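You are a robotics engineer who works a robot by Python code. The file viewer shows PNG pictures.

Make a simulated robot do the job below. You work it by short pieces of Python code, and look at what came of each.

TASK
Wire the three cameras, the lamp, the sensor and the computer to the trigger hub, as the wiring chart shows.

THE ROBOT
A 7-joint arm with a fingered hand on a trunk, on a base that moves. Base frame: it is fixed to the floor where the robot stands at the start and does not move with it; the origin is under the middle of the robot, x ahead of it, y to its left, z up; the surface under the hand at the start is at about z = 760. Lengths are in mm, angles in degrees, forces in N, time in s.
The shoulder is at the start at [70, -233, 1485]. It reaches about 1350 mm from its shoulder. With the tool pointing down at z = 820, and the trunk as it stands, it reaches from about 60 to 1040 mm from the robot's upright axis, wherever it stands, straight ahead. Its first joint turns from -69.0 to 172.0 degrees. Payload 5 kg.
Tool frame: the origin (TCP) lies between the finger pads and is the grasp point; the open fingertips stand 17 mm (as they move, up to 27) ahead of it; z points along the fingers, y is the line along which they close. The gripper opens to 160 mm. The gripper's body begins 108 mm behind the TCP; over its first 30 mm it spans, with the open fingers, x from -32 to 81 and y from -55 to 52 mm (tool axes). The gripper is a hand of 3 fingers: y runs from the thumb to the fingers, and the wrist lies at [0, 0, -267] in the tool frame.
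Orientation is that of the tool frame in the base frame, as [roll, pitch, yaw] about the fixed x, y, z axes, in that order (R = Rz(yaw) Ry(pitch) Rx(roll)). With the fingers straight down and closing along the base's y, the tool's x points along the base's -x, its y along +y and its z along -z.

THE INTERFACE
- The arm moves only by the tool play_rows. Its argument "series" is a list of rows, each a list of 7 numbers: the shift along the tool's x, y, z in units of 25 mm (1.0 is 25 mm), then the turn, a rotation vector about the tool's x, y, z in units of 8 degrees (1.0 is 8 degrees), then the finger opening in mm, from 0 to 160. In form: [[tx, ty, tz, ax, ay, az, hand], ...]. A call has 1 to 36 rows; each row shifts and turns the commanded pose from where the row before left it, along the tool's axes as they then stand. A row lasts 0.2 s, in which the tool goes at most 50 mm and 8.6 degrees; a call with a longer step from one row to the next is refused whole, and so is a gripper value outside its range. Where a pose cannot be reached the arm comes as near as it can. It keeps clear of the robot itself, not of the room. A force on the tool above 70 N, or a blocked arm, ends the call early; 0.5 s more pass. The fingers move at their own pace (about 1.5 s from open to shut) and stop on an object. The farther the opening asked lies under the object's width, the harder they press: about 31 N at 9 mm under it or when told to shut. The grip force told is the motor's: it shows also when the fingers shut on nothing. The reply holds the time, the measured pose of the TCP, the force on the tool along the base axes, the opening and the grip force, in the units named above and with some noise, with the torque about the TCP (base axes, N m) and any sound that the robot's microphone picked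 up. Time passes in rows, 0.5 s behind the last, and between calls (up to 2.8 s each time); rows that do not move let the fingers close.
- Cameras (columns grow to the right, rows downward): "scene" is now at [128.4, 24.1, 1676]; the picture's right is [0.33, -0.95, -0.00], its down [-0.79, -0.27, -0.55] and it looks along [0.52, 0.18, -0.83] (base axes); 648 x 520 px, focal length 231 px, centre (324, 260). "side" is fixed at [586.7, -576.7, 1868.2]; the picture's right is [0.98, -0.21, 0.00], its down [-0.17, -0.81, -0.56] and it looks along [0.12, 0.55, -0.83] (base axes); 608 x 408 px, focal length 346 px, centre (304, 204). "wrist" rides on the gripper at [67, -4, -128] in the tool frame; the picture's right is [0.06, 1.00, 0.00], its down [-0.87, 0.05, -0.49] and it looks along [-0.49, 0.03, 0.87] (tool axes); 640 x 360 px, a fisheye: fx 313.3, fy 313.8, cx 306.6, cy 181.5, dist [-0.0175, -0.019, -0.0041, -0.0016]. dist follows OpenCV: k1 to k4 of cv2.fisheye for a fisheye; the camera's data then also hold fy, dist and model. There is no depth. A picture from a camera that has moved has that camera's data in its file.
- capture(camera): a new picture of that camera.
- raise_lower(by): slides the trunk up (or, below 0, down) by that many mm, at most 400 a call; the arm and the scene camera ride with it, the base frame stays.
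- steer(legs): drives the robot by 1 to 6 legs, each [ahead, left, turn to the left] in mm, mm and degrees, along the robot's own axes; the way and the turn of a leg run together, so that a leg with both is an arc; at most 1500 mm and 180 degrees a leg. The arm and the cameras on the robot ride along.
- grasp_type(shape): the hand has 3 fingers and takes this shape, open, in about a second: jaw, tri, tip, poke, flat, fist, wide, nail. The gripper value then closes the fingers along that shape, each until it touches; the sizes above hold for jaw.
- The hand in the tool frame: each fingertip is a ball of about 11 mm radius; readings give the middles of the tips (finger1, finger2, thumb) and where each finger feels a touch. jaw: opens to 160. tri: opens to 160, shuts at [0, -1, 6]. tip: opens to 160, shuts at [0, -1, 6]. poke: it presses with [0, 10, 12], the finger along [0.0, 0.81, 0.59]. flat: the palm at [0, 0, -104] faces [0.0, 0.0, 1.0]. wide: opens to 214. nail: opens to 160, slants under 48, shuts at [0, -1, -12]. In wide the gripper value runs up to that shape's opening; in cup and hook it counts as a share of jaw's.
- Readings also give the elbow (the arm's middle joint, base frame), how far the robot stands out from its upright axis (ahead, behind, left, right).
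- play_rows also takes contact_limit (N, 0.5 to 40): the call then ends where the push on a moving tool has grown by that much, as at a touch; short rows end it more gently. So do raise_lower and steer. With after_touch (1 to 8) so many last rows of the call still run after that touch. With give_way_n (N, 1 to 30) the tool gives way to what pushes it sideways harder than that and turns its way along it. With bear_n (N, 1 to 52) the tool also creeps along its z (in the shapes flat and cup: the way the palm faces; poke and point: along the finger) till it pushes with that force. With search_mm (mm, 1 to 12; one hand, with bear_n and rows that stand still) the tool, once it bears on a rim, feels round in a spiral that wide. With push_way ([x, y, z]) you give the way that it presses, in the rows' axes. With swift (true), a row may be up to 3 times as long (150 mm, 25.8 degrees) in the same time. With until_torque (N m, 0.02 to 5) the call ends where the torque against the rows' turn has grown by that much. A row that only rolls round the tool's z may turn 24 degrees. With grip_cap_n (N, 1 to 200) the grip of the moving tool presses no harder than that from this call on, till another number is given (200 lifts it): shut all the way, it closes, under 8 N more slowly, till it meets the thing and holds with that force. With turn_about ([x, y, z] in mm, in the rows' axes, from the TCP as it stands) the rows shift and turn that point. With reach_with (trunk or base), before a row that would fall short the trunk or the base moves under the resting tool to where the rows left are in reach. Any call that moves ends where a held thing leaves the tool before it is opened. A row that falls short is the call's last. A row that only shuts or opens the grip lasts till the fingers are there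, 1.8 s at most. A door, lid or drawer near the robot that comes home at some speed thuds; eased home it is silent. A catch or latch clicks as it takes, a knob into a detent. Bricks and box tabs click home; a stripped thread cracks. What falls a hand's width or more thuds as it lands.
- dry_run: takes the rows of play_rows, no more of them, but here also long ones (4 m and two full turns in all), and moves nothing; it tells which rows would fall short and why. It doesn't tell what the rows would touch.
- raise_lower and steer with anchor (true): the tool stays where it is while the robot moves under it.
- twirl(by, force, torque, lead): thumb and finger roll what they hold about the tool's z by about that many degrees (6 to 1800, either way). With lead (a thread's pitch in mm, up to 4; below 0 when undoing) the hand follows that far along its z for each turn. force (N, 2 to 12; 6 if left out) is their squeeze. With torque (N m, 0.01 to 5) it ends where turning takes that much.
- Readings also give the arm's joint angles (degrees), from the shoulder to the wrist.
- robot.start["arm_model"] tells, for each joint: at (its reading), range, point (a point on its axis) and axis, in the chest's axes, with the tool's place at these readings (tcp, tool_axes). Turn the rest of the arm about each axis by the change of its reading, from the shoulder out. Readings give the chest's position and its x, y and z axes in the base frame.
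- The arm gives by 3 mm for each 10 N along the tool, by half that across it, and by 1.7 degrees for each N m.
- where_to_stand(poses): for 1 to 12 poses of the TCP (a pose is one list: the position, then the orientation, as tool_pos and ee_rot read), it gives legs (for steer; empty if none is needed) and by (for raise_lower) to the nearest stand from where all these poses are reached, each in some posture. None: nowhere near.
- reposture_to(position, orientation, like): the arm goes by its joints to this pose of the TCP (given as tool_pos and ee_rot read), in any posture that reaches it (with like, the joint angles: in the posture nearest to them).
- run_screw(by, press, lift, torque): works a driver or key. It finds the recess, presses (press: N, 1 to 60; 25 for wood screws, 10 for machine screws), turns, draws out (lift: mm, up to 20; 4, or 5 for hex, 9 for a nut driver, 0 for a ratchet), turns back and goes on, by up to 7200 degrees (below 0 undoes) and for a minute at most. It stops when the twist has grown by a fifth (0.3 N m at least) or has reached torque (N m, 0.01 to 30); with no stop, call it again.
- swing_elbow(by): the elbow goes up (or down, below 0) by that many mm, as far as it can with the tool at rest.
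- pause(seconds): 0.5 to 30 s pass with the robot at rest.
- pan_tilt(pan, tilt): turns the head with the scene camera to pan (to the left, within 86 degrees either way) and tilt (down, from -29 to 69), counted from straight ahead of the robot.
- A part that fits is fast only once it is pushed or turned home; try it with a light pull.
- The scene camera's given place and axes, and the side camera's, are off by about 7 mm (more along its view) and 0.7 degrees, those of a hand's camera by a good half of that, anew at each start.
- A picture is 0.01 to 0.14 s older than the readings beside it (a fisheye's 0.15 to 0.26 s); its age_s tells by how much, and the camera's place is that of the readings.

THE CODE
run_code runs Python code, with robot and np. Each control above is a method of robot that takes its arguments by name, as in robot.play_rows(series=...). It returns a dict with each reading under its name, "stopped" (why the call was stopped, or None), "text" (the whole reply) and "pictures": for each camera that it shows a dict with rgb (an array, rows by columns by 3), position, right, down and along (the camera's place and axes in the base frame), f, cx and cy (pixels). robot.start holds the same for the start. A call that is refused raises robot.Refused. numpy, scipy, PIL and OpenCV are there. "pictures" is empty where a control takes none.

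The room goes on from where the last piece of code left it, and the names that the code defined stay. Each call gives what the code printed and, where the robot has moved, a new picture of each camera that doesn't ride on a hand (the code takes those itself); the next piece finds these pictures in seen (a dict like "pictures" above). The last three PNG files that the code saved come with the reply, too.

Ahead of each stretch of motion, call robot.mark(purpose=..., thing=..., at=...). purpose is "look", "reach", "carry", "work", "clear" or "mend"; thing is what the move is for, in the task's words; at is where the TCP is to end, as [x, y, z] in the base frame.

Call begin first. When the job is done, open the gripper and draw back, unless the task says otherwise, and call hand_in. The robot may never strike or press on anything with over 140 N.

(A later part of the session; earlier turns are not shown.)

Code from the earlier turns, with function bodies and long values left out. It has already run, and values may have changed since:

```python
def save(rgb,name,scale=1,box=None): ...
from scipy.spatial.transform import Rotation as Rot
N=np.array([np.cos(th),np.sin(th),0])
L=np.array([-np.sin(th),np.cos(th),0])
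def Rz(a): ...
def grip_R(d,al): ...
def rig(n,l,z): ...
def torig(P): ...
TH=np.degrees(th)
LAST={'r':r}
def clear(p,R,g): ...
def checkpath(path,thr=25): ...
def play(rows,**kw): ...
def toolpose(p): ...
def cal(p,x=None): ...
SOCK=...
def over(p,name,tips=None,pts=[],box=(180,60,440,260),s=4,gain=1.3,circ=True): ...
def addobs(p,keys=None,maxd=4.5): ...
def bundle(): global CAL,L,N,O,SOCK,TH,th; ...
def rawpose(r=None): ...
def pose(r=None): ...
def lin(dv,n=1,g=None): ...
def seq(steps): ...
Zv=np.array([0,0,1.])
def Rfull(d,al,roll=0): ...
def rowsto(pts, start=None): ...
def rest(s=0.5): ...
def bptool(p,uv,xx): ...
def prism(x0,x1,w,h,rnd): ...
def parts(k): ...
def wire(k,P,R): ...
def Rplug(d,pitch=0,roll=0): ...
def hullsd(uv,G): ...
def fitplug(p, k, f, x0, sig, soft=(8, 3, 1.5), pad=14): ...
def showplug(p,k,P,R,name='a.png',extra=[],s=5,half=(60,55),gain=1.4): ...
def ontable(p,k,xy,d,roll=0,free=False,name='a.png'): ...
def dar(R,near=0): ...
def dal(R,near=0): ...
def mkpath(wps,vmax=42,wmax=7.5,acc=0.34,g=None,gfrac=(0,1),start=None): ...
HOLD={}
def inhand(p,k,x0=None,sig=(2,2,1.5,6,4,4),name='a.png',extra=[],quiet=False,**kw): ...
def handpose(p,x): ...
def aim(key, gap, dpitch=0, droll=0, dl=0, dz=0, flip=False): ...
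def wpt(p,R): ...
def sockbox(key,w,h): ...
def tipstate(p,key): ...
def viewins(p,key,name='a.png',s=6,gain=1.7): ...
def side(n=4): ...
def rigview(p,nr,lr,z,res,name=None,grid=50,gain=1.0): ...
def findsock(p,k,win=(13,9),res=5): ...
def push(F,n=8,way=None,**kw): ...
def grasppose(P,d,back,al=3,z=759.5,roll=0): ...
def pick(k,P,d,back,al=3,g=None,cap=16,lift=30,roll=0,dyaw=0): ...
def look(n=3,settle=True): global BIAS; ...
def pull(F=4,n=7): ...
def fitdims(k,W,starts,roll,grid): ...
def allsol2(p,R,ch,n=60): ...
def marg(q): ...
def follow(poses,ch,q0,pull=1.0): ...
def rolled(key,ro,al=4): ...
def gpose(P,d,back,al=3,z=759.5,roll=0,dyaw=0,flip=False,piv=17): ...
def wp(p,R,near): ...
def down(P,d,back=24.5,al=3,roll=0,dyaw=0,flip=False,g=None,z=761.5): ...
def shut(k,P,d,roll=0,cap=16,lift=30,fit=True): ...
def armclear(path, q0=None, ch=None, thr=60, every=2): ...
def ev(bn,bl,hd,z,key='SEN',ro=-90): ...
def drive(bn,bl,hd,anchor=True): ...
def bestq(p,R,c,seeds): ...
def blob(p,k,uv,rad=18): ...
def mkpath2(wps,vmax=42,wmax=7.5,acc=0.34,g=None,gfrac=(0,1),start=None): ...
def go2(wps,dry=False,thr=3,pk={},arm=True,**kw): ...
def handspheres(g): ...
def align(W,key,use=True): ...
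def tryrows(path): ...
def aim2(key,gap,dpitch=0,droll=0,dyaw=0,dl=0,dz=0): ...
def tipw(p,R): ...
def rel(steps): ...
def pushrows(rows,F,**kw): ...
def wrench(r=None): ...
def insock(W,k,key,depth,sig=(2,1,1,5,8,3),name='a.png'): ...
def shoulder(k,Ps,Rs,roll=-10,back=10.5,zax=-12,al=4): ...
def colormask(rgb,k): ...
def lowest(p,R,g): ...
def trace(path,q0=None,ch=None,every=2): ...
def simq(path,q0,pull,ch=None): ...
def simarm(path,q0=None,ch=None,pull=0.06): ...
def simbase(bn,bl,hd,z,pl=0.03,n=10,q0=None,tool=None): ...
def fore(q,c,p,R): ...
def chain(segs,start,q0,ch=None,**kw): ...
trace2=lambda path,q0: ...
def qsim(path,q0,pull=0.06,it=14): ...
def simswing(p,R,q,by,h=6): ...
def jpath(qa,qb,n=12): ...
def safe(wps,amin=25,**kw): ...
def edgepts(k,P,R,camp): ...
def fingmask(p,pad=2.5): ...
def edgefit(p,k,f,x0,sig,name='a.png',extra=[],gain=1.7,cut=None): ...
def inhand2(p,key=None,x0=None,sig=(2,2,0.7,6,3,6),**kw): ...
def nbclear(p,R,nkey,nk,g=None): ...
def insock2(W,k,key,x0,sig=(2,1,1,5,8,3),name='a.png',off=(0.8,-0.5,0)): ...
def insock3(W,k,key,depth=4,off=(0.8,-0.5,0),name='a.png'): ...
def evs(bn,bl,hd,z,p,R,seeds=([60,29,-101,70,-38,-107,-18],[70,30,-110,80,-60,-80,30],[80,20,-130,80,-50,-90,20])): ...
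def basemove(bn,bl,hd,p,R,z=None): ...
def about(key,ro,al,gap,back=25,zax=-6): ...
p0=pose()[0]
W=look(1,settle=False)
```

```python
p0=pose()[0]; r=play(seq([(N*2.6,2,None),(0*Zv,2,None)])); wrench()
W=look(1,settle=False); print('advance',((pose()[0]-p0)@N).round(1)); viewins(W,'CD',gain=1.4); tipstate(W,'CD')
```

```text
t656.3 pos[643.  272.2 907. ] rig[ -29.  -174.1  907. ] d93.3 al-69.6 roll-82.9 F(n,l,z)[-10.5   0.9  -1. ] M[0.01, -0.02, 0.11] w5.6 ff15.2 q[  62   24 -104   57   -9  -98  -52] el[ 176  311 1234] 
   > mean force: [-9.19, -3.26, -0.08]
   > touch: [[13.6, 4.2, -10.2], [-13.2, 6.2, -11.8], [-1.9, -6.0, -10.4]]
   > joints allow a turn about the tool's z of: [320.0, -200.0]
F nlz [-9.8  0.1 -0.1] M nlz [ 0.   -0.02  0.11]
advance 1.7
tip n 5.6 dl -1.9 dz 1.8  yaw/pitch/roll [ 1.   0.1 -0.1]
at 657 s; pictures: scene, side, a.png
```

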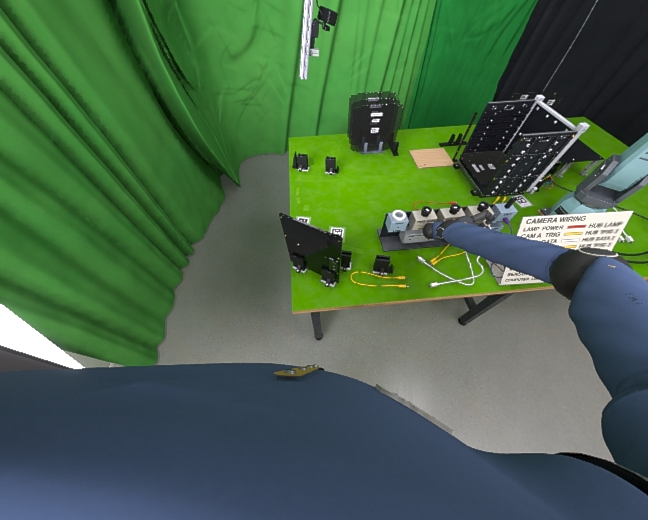

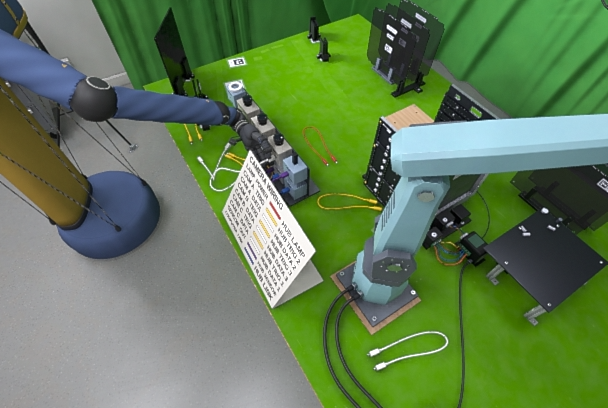

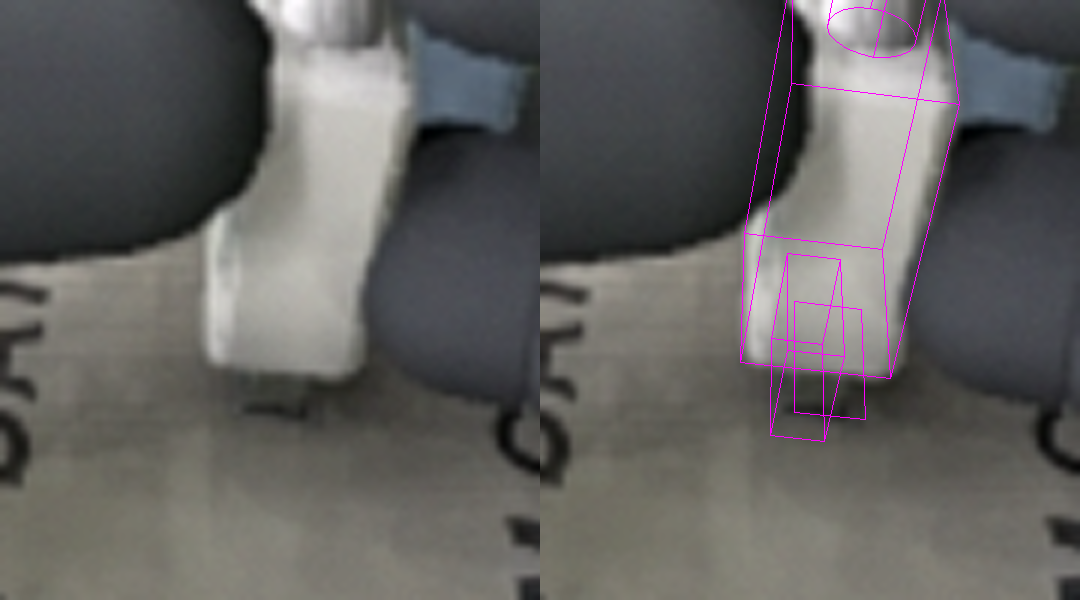

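```python
r=play(seq([(-N*4.3,2,None),(0*Zv,1,26)]),grip_cap_n=7)
W=look(2); wrench(); l,z=SOCK['CD']
xs,Ps,Rs=insock3(W,'white','CD',4.3,off=(2.0,-1.5,1.5))
def orbit(ro,al,dd,rad,back=25,zax=-7,Pf=None):
    R=Rot.from_rotvec(Zv*np.radians(dd)).as_matrix()@Rot.from_rotvec(N*np.radians(ro)).as_matrix()@grip_R(TH,al); rear=Ps-Rs[:,0]*back
    return rear-R@np.array([0,-1,zax+rad]),R
p0,R0=pose()
for E in([(-88,6,0,24),(-65,10,0,30),(-40,10,0,30),(-12,4,0,24)],[(-86,8,0,24),(-62,20,10,32),(-35,22,20,34),(-15,8,6,30),(-12,4,0,22)],[(-86,10,0,24),(-65,25,12,32),(-38,28,25,34),(-15,14,12,32),(-12,4,0,22)]):
    path=mkpath2([orbit(*e) for e in E],vmax=30,acc=0.3); print(len(path),checkpath(path,40),[simarm(path,pull=p_) for p_ in(0.03,0.1)])
```

```text
t662.3 pos[644.5 270.  905.7] rig[ -28.4 -176.8  905.7] d91.7 al-68.3 roll-83.0 F(n,l,z)[-0.1 -0.4  0.2] M[0.01, 0.0, 0.01] w24.3 ff0.1 q[  62   24 -104   57   -9  -99  -52] el[ 178  308 1232] 
   > joints allow a turn about the tool's z of: [320.0, -200.0]
F nlz [-0.2 -0.2  0.4] M nlz [-0.01  0.    0.01]
in socket depth,dl,dz,yaw,pitch,roll [ 2.   0.9 -0.2 -1.8  0.9  3.9] 0.44 116
front in tool [-24.6  -2.9  -7. ] rear [ 1.4 -0.2 -9.4]
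14 {'rig': (4, 0), 'lens': (15, 0), 'chart': (32, 13)} [('rig', 8, 0.0, array([ 41.,  11.,   7.,  63., -39., -96., -87.]), array([-486.,  128., 1096.])), ('rig', 8, 0.0, array([ 41.,  11.,   7.,  62., -42., -96., -85.]), array([-484.,  126., 1099.]))]
18 {'rig': (5, 0), 'lens': (15, 0), 'chart': (28, 11)} [('rig', 9, 0.0, array([ 70.,  32., -73.,  52., -77., -28., -11.]), array([-479.,  -51., 1327.])), ('rig', 9, 0.0, array([ 71.,  32., -75.,  52., -77., -26., -10.]), array([-478.,  -53., 1333.]))]
20 {'rig': (5, 19), 'lens': (16, 0), 'chart': (17, 12)} [('rig', 11, 0.0, array([  81.,   32., -101.,   55.,  -68.,   -9.,   -1.]), array([-461.,  -59., 1402.])), ('rig', 11, 0.0, array([ 77.,  33., -93.,  54., -71., -15.,  -4.]), array([-468.,  -59., 1379.]))]
at 663 s; pictures: scene, side, a.png
```

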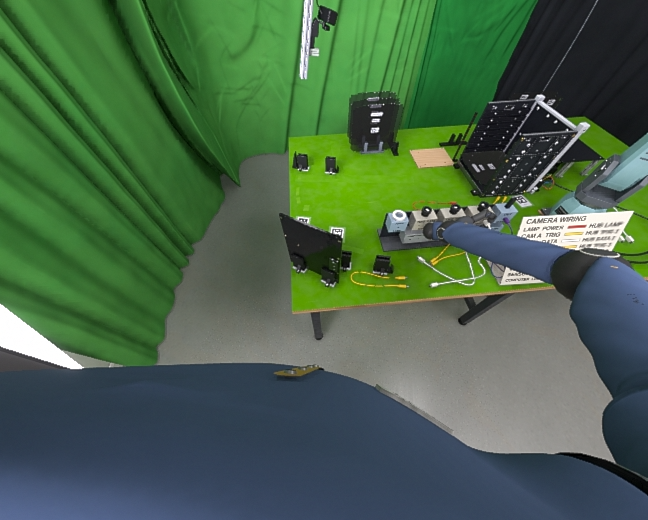

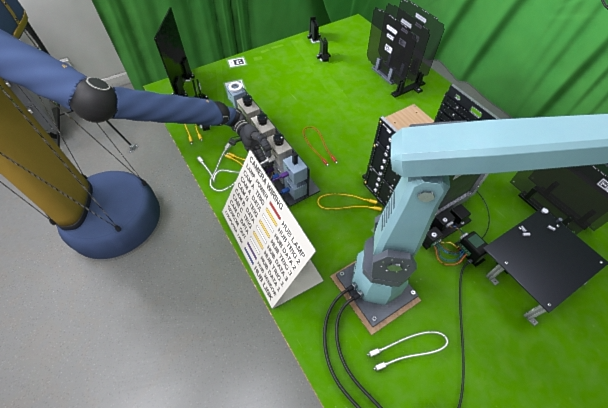

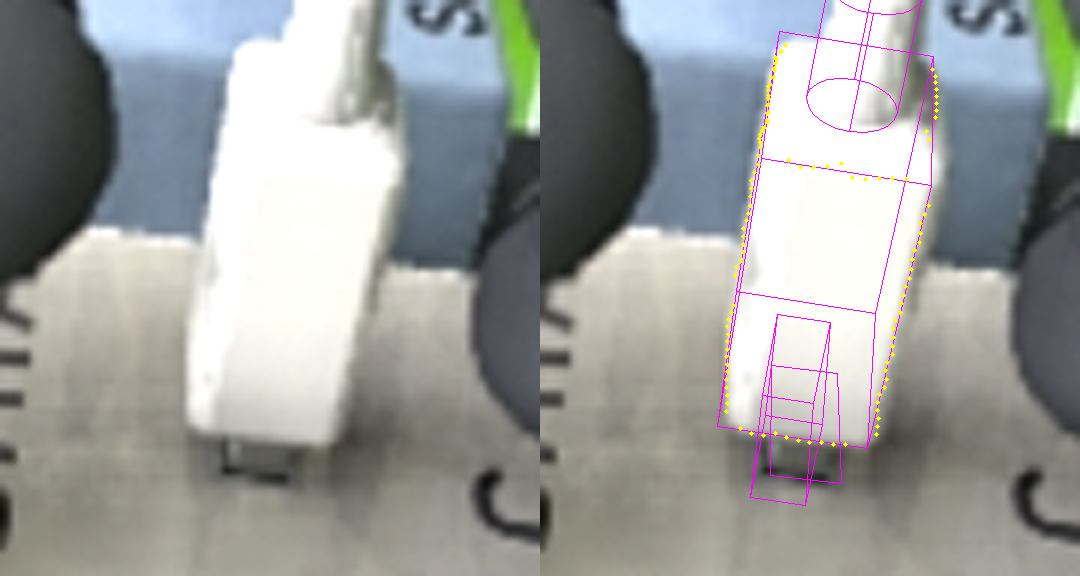

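```python
E=[(-86,8,0,24),(-62,21,10,32),(-35,23,20,34),(-15,9,6,30),(-12,4.5,0,20)]
robot.mark(purpose='reach',thing='white plug, new grip from above',at=[float(v) for v in orbit(-12,4.5,0,0)[0]])
r=safe([orbit(*e) for e in E],amin=5,vmax=30,acc=0.3,g=28); print(torig(np.array(r['elbow'])).round())
W=look(3); xs,Ps,Rs=insock3(W,'white','CD',4.3,off=(1.0,-0.7,0.7)); print(findsock(W,'CT')); save(np.clip(W['rgb']*1.2,0,255),'b.png',2)
```

```text
arm ('rig', 9, 0.0, array([ 71.,  33., -77.,  53., -75., -25., -10.]), array([-480.,  -55., 1336.]))
near: {'rig': (5, 0), 'lens': (15, 0)}
t666.7 pos[636.4 281.7 918.5] rig[ -31.9 -163.   918.5] d20.3 al4.2 roll-12.1 F(n,l,z)[0.6 0.2 0.3] M[0.01, 0.02, -0.02] w27.4 ff0.0 q[ 72  34 -78  54 -76 -25  -8] el[ 172  227 1342] 
   > joints allow a turn about the tool's z of: [190.0, -190.0]
[-487.  -56. 1342.]
in socket depth,dl,dz,yaw,pitch,roll [ 4.2  0.7 -0.   0.5 -2.6 -4.6] 0.48 118
front in tool [-25.4  -0.9  16.2] rear [ 0.9 -0.8 15.4]
(array([398.02375743, 236.01933028]), (11.04, 7.9), (1.6, 2.0))
at 667 s; pictures: scene, side, a.png, b.png
```

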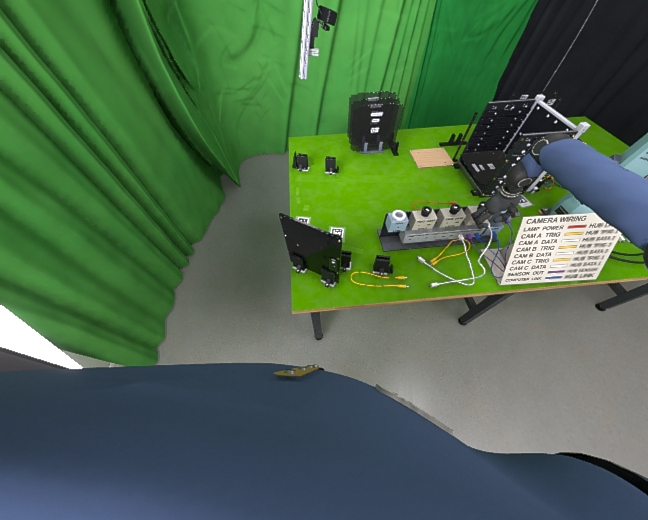

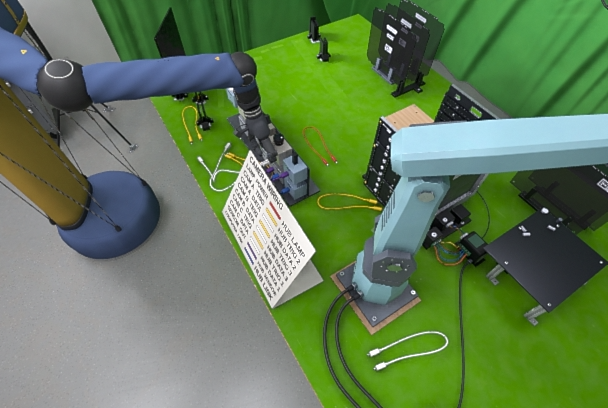

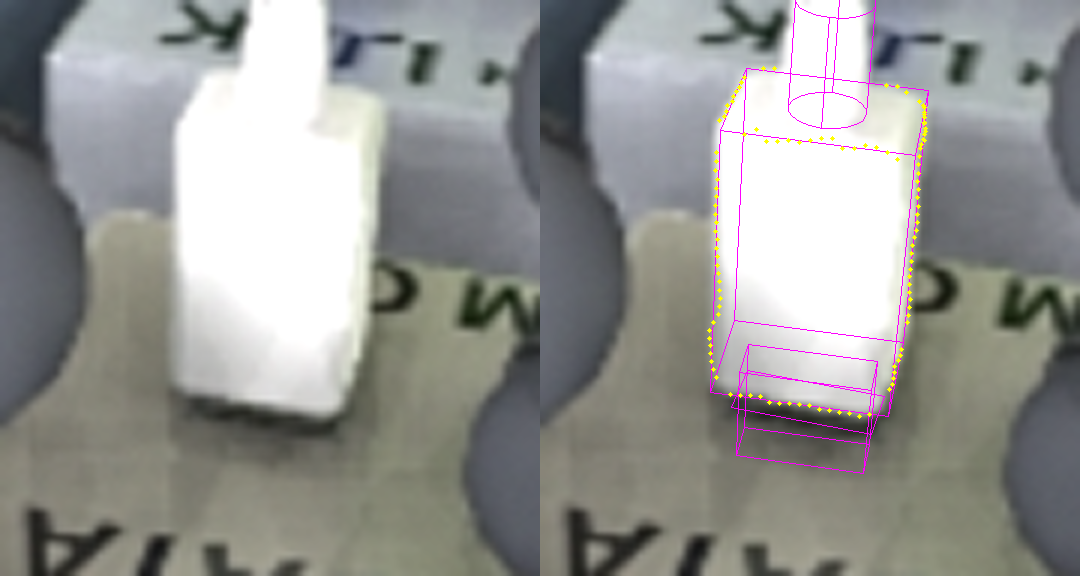

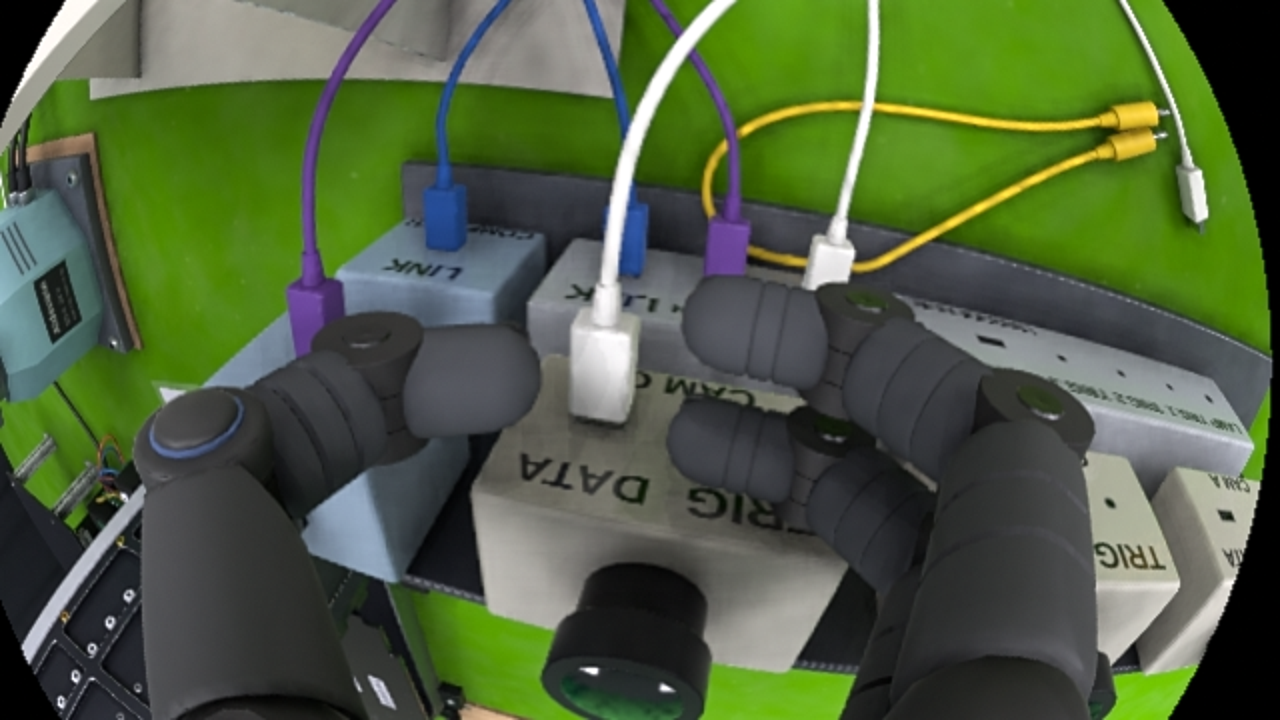

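```python
p,R=pose(); r=play(rowsto([(p+R@np.array([-0.5,0.2,22.6]),R,25,3)]),contact_limit=3)
W=look(2); xs,Ps,Rs=insock3(W,'white','CD',4.3,off=(1.0,-0.3,0.7))
```

```text
t668.6 pos[640.4 279.5 898.1] rig[ -28.9 -166.4  898.1] d20.3 al4.2 roll-12.3 F(n,l,z)[-0.2 -0.6 -0.1] M[-0.01, -0.02, -0.04] w26.1 ff0.1 q[ 71  33 -78  52 -74 -25 -10] el[ 177  236 1332] 
   > joints allow a turn about the tool's z of: [360.0, -190.0]
in socket depth,dl,dz,yaw,pitch,roll [ 6.9  1.5 -1.3  0.7 -5.5 -2. ] 0.48 118
front in tool [-26.5  -0.7  -4.9] rear [-0.2 -0.4 -4.4]
at 669 s; pictures: scene, side, a.png
```

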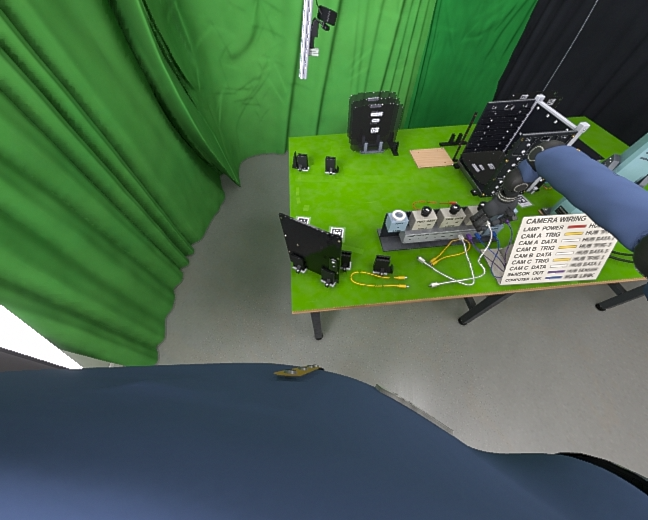

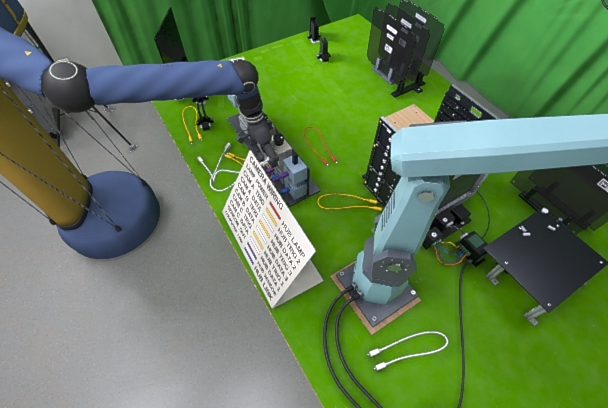

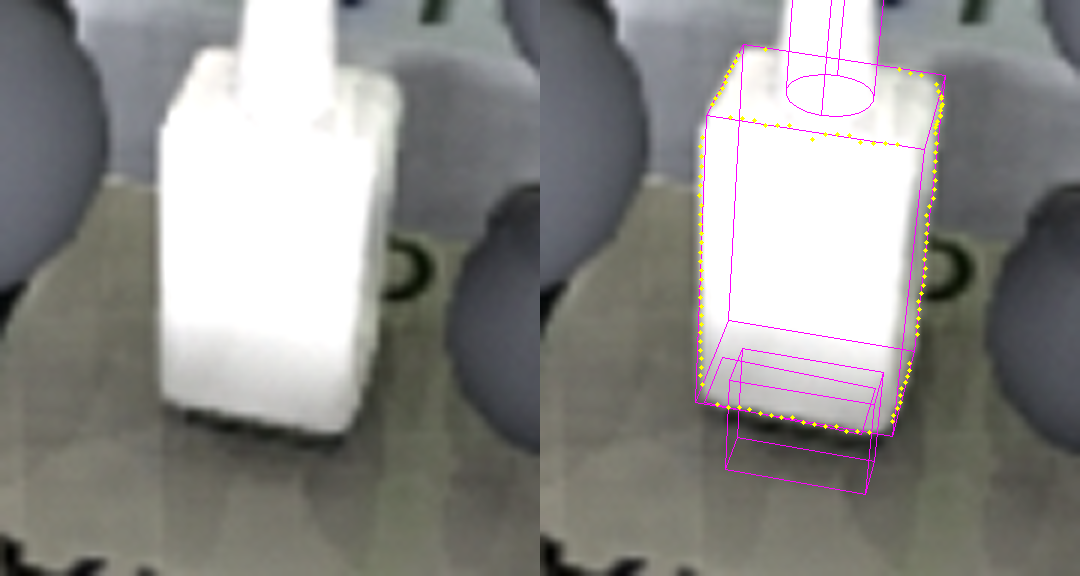

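```python
p,R=pose(); r=play(rowsto([(p+R@np.array([-0.7,0.2,0.8]),R,22,1)])+lin([0,0,0],1,0),grip_cap_n=5)
r=play(lin([0,0,0],2,0),grip_cap_n=18); print(r['fingertips']); wrench()
robot.mark(purpose='carry',thing='white plug to hub DATA 2',at=[float(v) for v in rig(-50,-60,803)])
r=play(seq([(-N*7,3,0),(-N*10,2,0)])); wrench()
HOLD.update(k='white',x=np.array([-25.5,-1,-6,0,2,11.])); W=look(2,settle=False); x=inhand2(W,'CD',sig=(2,2,1.5,6,5,6),gain=1.2); print(r['fingertips'])
```

```text
t670.4 pos[641.9 277.6 895.8] rig[ -28.1 -168.7  895.8] d20.3 al4.2 roll-12.3 F(n,l,z)[0.  0.  0.1] M[-0.01, -0.02, -0.02] w11.1 ff2.7 q[ 71  32 -78  52 -74 -25 -10] el[ 179  237 1331] 
   > touch: [[12.5, 2.2, -9.3], -, [-0.3, -10.4, -11.4]]
   > joints allow a turn about the tool's z of: [360.0, -190.0]
t671.4 pos[641.8 277.4 895.9] rig[ -28.3 -168.9  895.9] d20.2 al4.2 roll-12.1 F(n,l,z)[-0.8  0.2  0. ] M[0.04, 0.03, -0.01] w8.0 ff14.6 q[ 71  32 -78  52 -74 -25 -10] el[ 178  237 1337] 
   > mean force: [-0.29, -0.42, -0.3]
   > touch: [[12.6, 2.8, -9.2], [-16.6, 7.3, -8.8], [0.2, -8.7, -12.8]]
   > joints allow a turn about the tool's z of: [360.0, -190.0]
[[14.3, 11.1, -12.2], [-14.9, 14.3, -12.4], [0.0, -17.4, -12.3]]
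F nlz [-0.4 -0.3 -0.3] M nlz [ 0.05  0.01 -0.01]
t672.9 pos[629.  274.  895.3] rig[ -41.5 -167.7  895.3] d20.4 al4.2 roll-12.3 F(n,l,z)[-0.1  0.6  0.4] M[0.03, 0.01, 0.02] w7.1 ff17.8 q[ 70  34 -78  55 -74 -26  -9] el[ 165  221 1331] 
   > touch: [[12.1, 2.9, -9.0], [-14.3, 6.7, -10.4], [-1.2, -8.7, -13.8]]
   > joints allow a turn about the tool's z of: [360.0, -190.0]
F nlz [-0.1  0.6  0.4] M nlz [ 0.03 -0.    0.02]
in hand [-25.2  -1.3  -6.8  -1.1  -1.7  -0.6] rms 0.5 52
[[15.1, 10.0, -10.9], [-14.9, 14.5, -10.6], [0.3, -17.3, -14.0]]
at 675 s; pictures: scene, side, a.png
```

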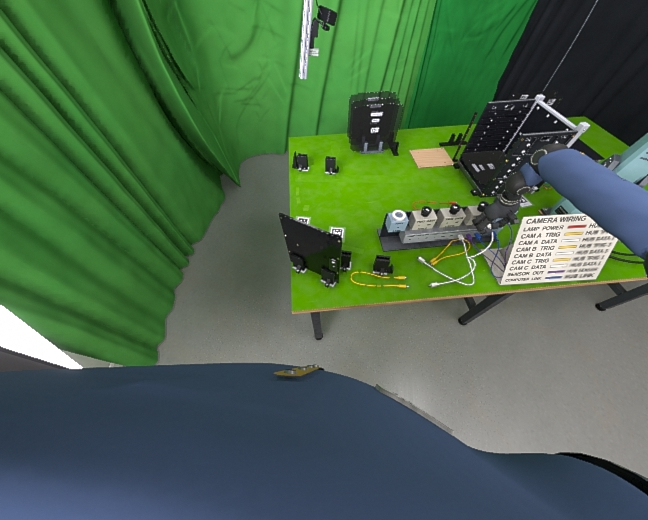

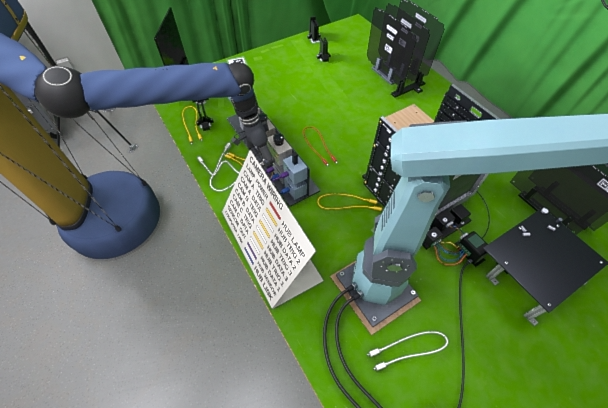

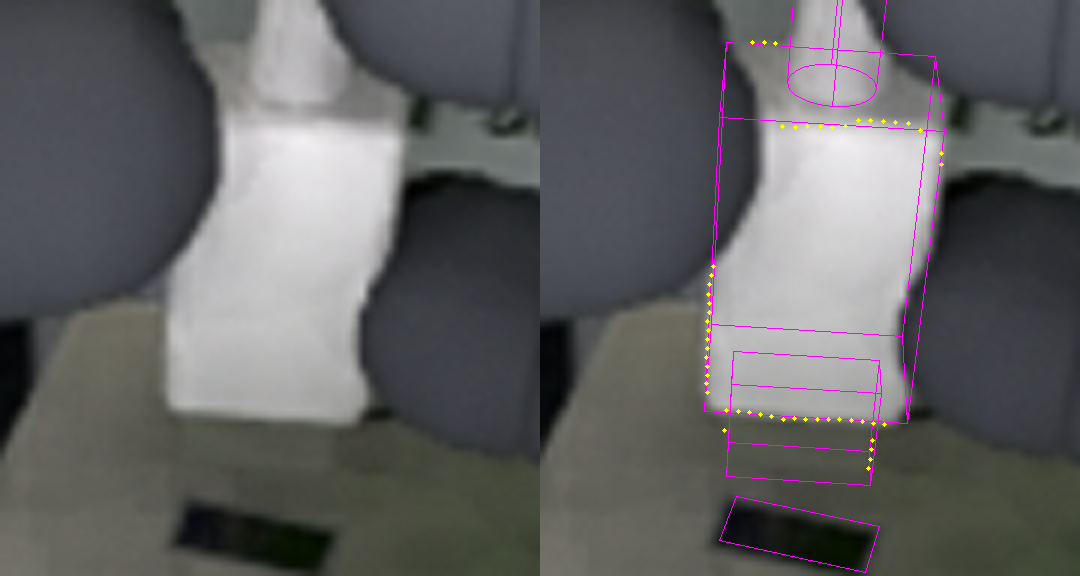

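```python
HOLD['x']=np.array([-25.2,-1.3,-6.5,-1.1,0,-0.6])
pa,Ra=aim2('hD2',6,3,-2,-4,-0.4,0.3); print(np.round(dar(Ra),1),nbclear(*aim2('hD2',-3,3,-2,-4),'hD3','white'),clear(*aim2('hD2',-3,3,-2,-4),8)['rig'])
r=safe([(rig(-52,-125,880),19,4,-8),(rig(-56,-68,835),18,3,-3),(pa,Ra)],amin=10,vmax=30,acc=0.3)
W=look(3); wrench(); x=inhand2(W,'hD2',sig=(1.5,1.5,0.7,4,2,5)); HOLD['x']=x; align(W,'hD2')
```

```text
[17.1  3.  -1.5] (-1.9, -1.7) 2.020919567183526
arm ('lens', 69, 0.0, array([ 66.,  29., -82.,  51., -70., -15.,  -4.]), array([-465.,  -24., 1285.]))
near: {'rig': (11, 7), 'lens': (22, 7)}
t678.1 pos[590.2 377.9 803.2] rig[-42.3 -56.7 803.2] d16.7 al3.1 roll-1.3 F(n,l,z)[ 0.1 -0.   0.4] M[0.01, 0.01, 0.03] w7.0 ff18.2 q[ 64  29 -75  52 -73 -20  -5] el[ 171  265 1270] 
   > touch: [[11.6, 3.4, -9.7], [-15.4, 6.5, -11.5], [-0.7, -8.6, -13.0]]
   > joints allow a turn about the tool's z of: [360.0, -200.0]
F nlz [-0.3  0.1 -0.2] M nlz [-0.02  0.01  0.01]
in hand [-24.9  -1.4  -6.8  -1.1  -0.5  -4. ] rms 0.44 69
tip n -5.7 dl -1.1 dz 1.1  yaw/pitch/roll [-4.4 -3.7 -5.3]
sock [-0.34  0.1 ] err [-0.76  1.02]
at 679 s; pictures: scene, side, a.png
```

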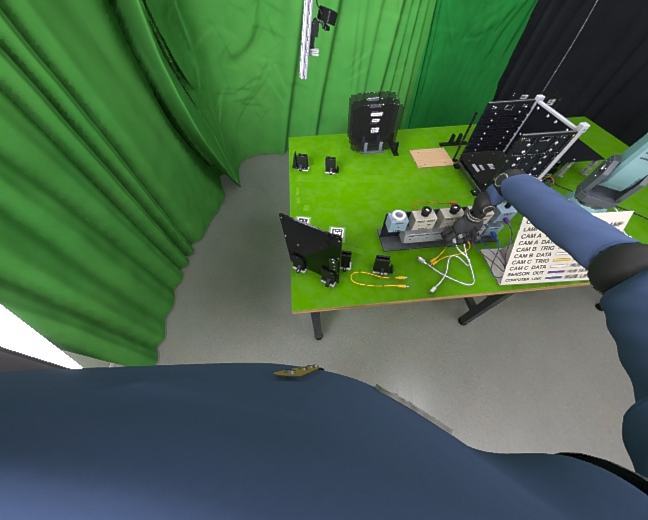

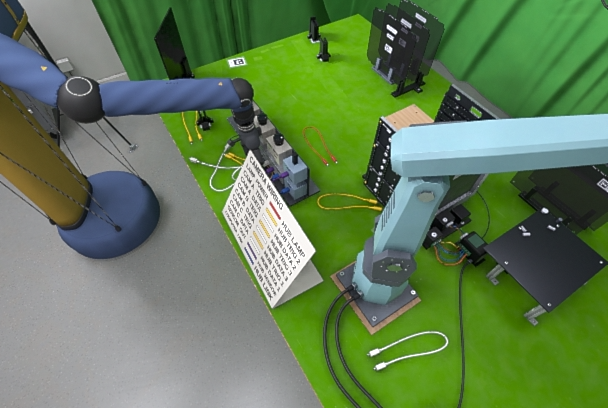

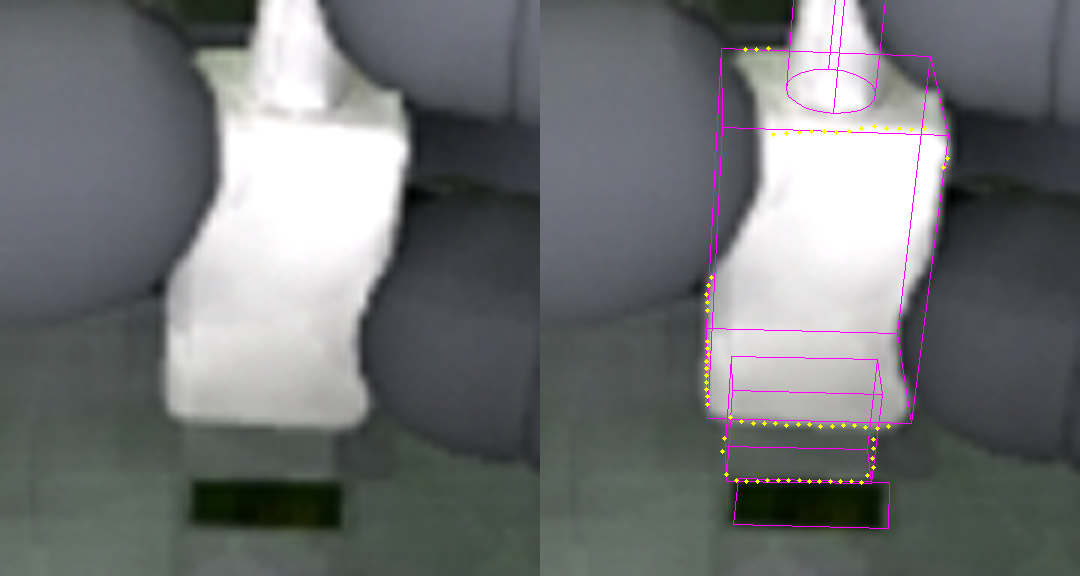

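```python
robot.mark(purpose='work',thing='white plug into hub DATA 2',at=[float(v) for v in aim2('hD2',-9)[0]])
r=play(rel([(N*2.5+L*0.8-Zv*0.9,(2,0,0),2),(N*7.5,(0,0,0),5)]),contact_limit=3.5)
W=look(2); wrench(); x=inhand2(W,'hD2',sig=(1.5,1.5,0.7,4,2,5),cut=0.5); tipstate(W,'hD2'); print(LAST['r'].get('touch'))
```

```text
t680.3 pos[597.3 381.5 802.4] rig[-34.4 -55.9 802.4] d16.5 al3.0 roll0.5 F(n,l,z)[-0.8  0.6  1.8] M[-0.04, -0.05, -0.07] w6.9 ff18.1 q[ 64  29 -74  50 -73 -18  -6] el[ 175  270 1272] STOP:stopped in row 6: the force on the tool changed by as much as was asked; the commanded pose now lies on the row's line, as far along as the tool got
   > touch: [[11.9, 3.1, -9.9], [-14.8, 7.3, -11.2], [-2.5, -9.5, -11.1]]
   > joints allow a turn about the tool's z of: [360.0, -200.0]
   > stopped in row 6: the force on the tool changed by as much as was asked; the commanded pose now lies on the row's line, as far along as the tool got
F nlz [-0.7  0.6  1.4] M nlz [-0.05  0.01  0.  ]
in hand [-24.9  -1.3  -7.3  -1.5  -1.6  -3.7] rms 0.42 46
tip n -0.3 dl -0.2 dz 0.2  yaw/pitch/roll [-4.7 -3.7 -3.4]
[[11.7, 3.5, -8.4], [-14.3, 6.1, -11.1], [-2.6, -10.0, -11.7]]
at 681 s; pictures: scene, side, a.png
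```

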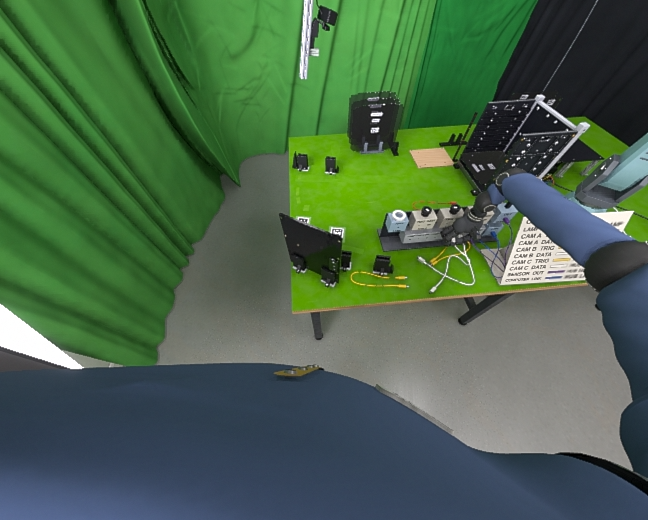

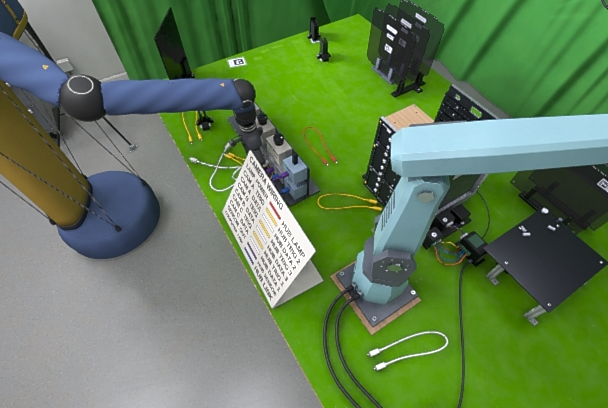

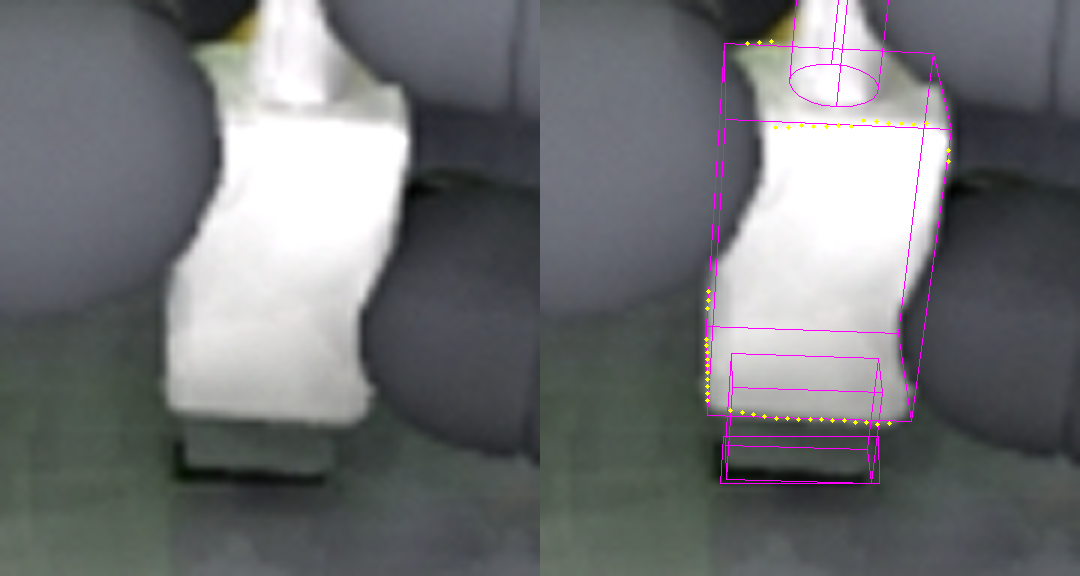

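```python
p0=pose()[0]; r=pushrows(rel([(Zv*0.8-L*0.35,(0,-1,0),2),(0*Zv,(0,0,0),4)]),6); wrench()
W=look(1,settle=False); print('advance',((pose()[0]-p0)@N).round(1)); x=inhand2(W,'hD2',sig=(1.5,1.5,0.7,4,2,5),cut=0.5); tipstate(W,'hD2'); print(LAST['r'].get('touch'))
```

```text
t682.1 pos[598.3 381.9 801.2] rig[-33.3 -55.7 801.2] d16.7 al2.1 roll0.4 F(n,l,z)[-5.7  0.9  2.8] M[-0.07, -0.1, -0.24] w6.8 ff17.8 q[ 64  28 -75  48 -74 -18  -7] el[ 180  280 1277] 
   > mean force: [-5.09, -0.71, 2.0]
   > touch: [[12.8, 2.9, -8.9], [-15.2, 8.0, -11.7], [-3.3, -14.5, -11.6]]
   > joints allow a turn about the tool's z of: [360.0, -200.0]
F nlz [-5.   1.1  2. ] M nlz [-0.1  -0.07 -0.24]
advance 0.6
in hand [-24.7  -1.3  -7.5  -1.1  -1.5  -4.8] rms 0.36 45
tip n 0.5 dl 0.8 dz 0.0  yaw/pitch/roll [-4.6 -2.6 -3.6]
[[12.8, 2.9, -8.9], [-15.2, 8.0, -11.7], [-3.3, -14.5, -11.6]]
at 682 s; pictures: scene, side, a.png
```

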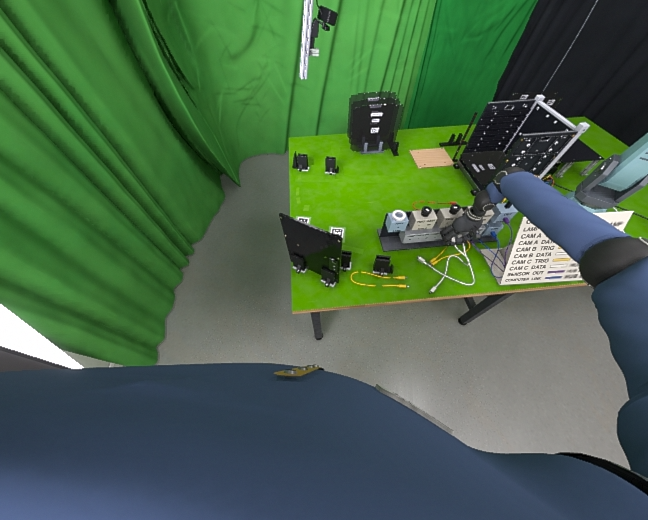

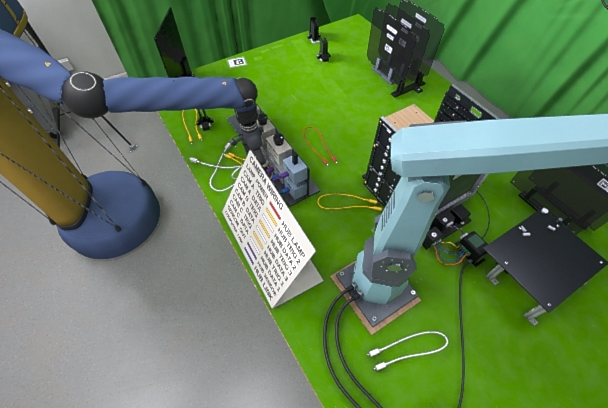

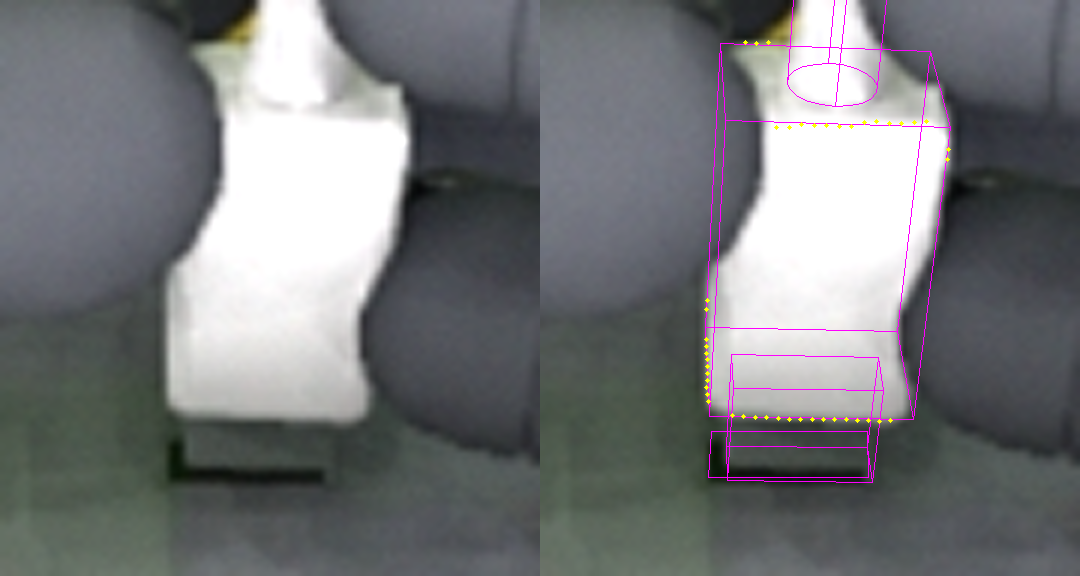

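```python
r=play(rel([(-N*3.2,(0,0,-1),1),(0*Zv,(-0.7,-0.4,-4),2),(N*4.5,(0,0,0),3)]),contact_limit=4)
W=look(2); wrench(); x=inhand2(W,'hD2',sig=(1.5,1.5,0.7,4,2,5),cut=0.5); tipstate(W,'hD2'); print(LAST['r'].get('touch'))
```

```text
t683.6 pos[599.9 384.5 801.7] rig[-31.  -53.9 801.7] d11.8 al1.7 roll0.0 F(n,l,z)[-4.8  1.5  0.4] M[0.0, -0.08, 0.12] w6.7 ff17.8 q[ 64  27 -74  47 -74 -19  -2] el[ 182  284 1273] 
   > touch: [[11.9, 3.0, -8.4], [-15.6, 8.3, -10.9], [-1.3, -7.2, -13.2]]
   > joints allow a turn about the tool's z of: [190.0, -210.0]
F nlz [-4.8  0.   0.4] M nlz [-0.03 -0.11  0.12]
in hand [-25.1  -1.3  -7.2  -2.1  -4.7  -3.5] rms 0.46 46
tip n 2.1 dl -0.4 dz 0.9  yaw/pitch/roll [-9.4 -2.4 -4. ]
[[12.1, 2.4, -9.2], [-14.7, 6.7, -10.1], [-1.2, -7.1, -11.8]]
at 684 s; pictures: scene, side, a.png
```

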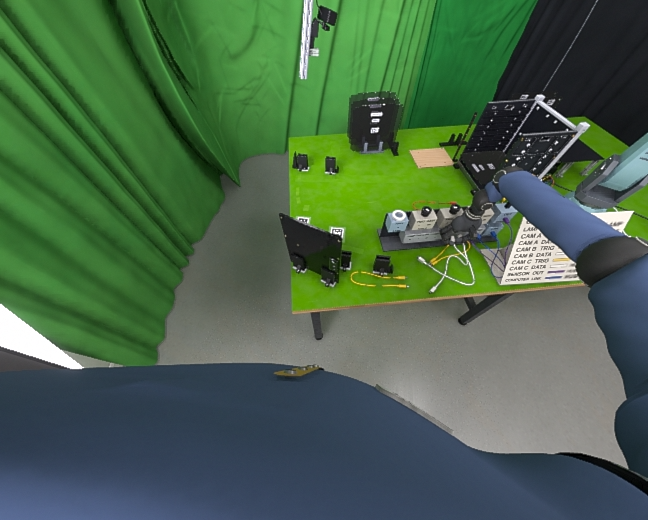

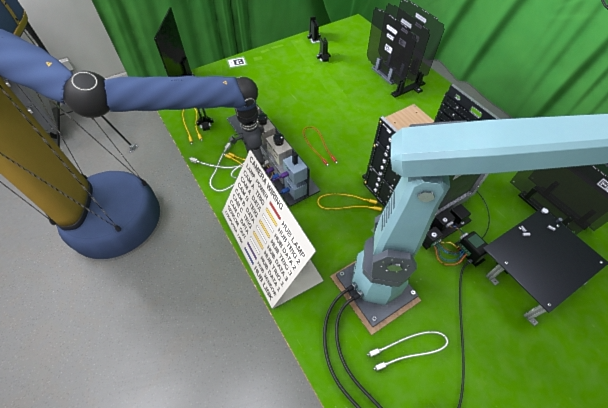

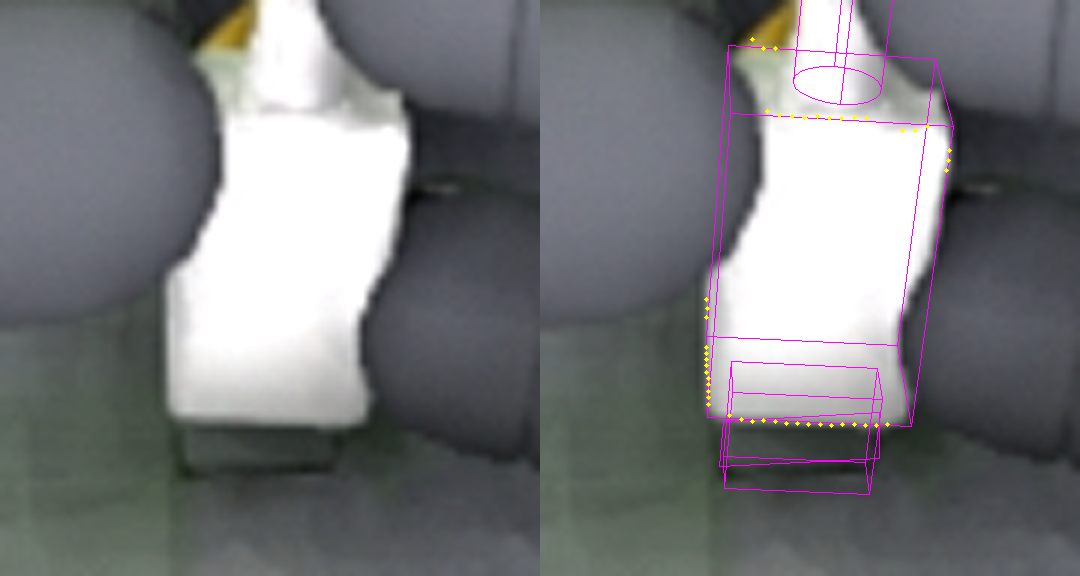

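```python
p0=pose()[0]; r=pushrows(rel([(0*Zv,(-6,0.8,2.5),2),(0*Zv,(-5,0.8,5.5),3),(0*Zv,(0,0,0),2)]),7); wrench()
W=look(1,settle=False); print('advance',((pose()[0]-p0)@N).round(1)); xs,Ps,Rs=insock3(W,'white','hD2',4); print(LAST['r'].get('touch'))
```

```text
t685.8 pos[600.9 378.5 799.1] rig[-32.1 -59.8 799.1] d19.3 al4.3 roll-10.5 F(n,l,z)[-7.6 -0.3  1.2] M[0.1, -0.04, -0.02] w6.8 ff18.2 q[ 64  29 -79  56 -70 -28  -3] el[ 172  266 1272] 
   > mean force: [-6.77, -3.05, 0.91]
   > touch: [[13.0, 3.1, -9.4], [-15.4, 7.1, -11.3], [-0.2, -8.3, -14.7]]
   > joints allow a turn about the tool's z of: [360.0, -200.0]
F nlz [-7.4 -0.5  0.9] M nlz [ 0.08 -0.07 -0.02]
advance 1.5
in socket depth,dl,dz,yaw,pitch,roll [ 2.3 -1.6 -0.2  5.5 -5.   0.1] 0.33 34
front in tool [-24.3  -4.1  -7.4] rear [ 1.9 -6.5 -6.6]
[[13.0, 3.1, -9.4], [-15.4, 7.1, -11.3], [-0.2, -8.3, -14.7]]
at 686 s; pictures: scene, side, a.png
```

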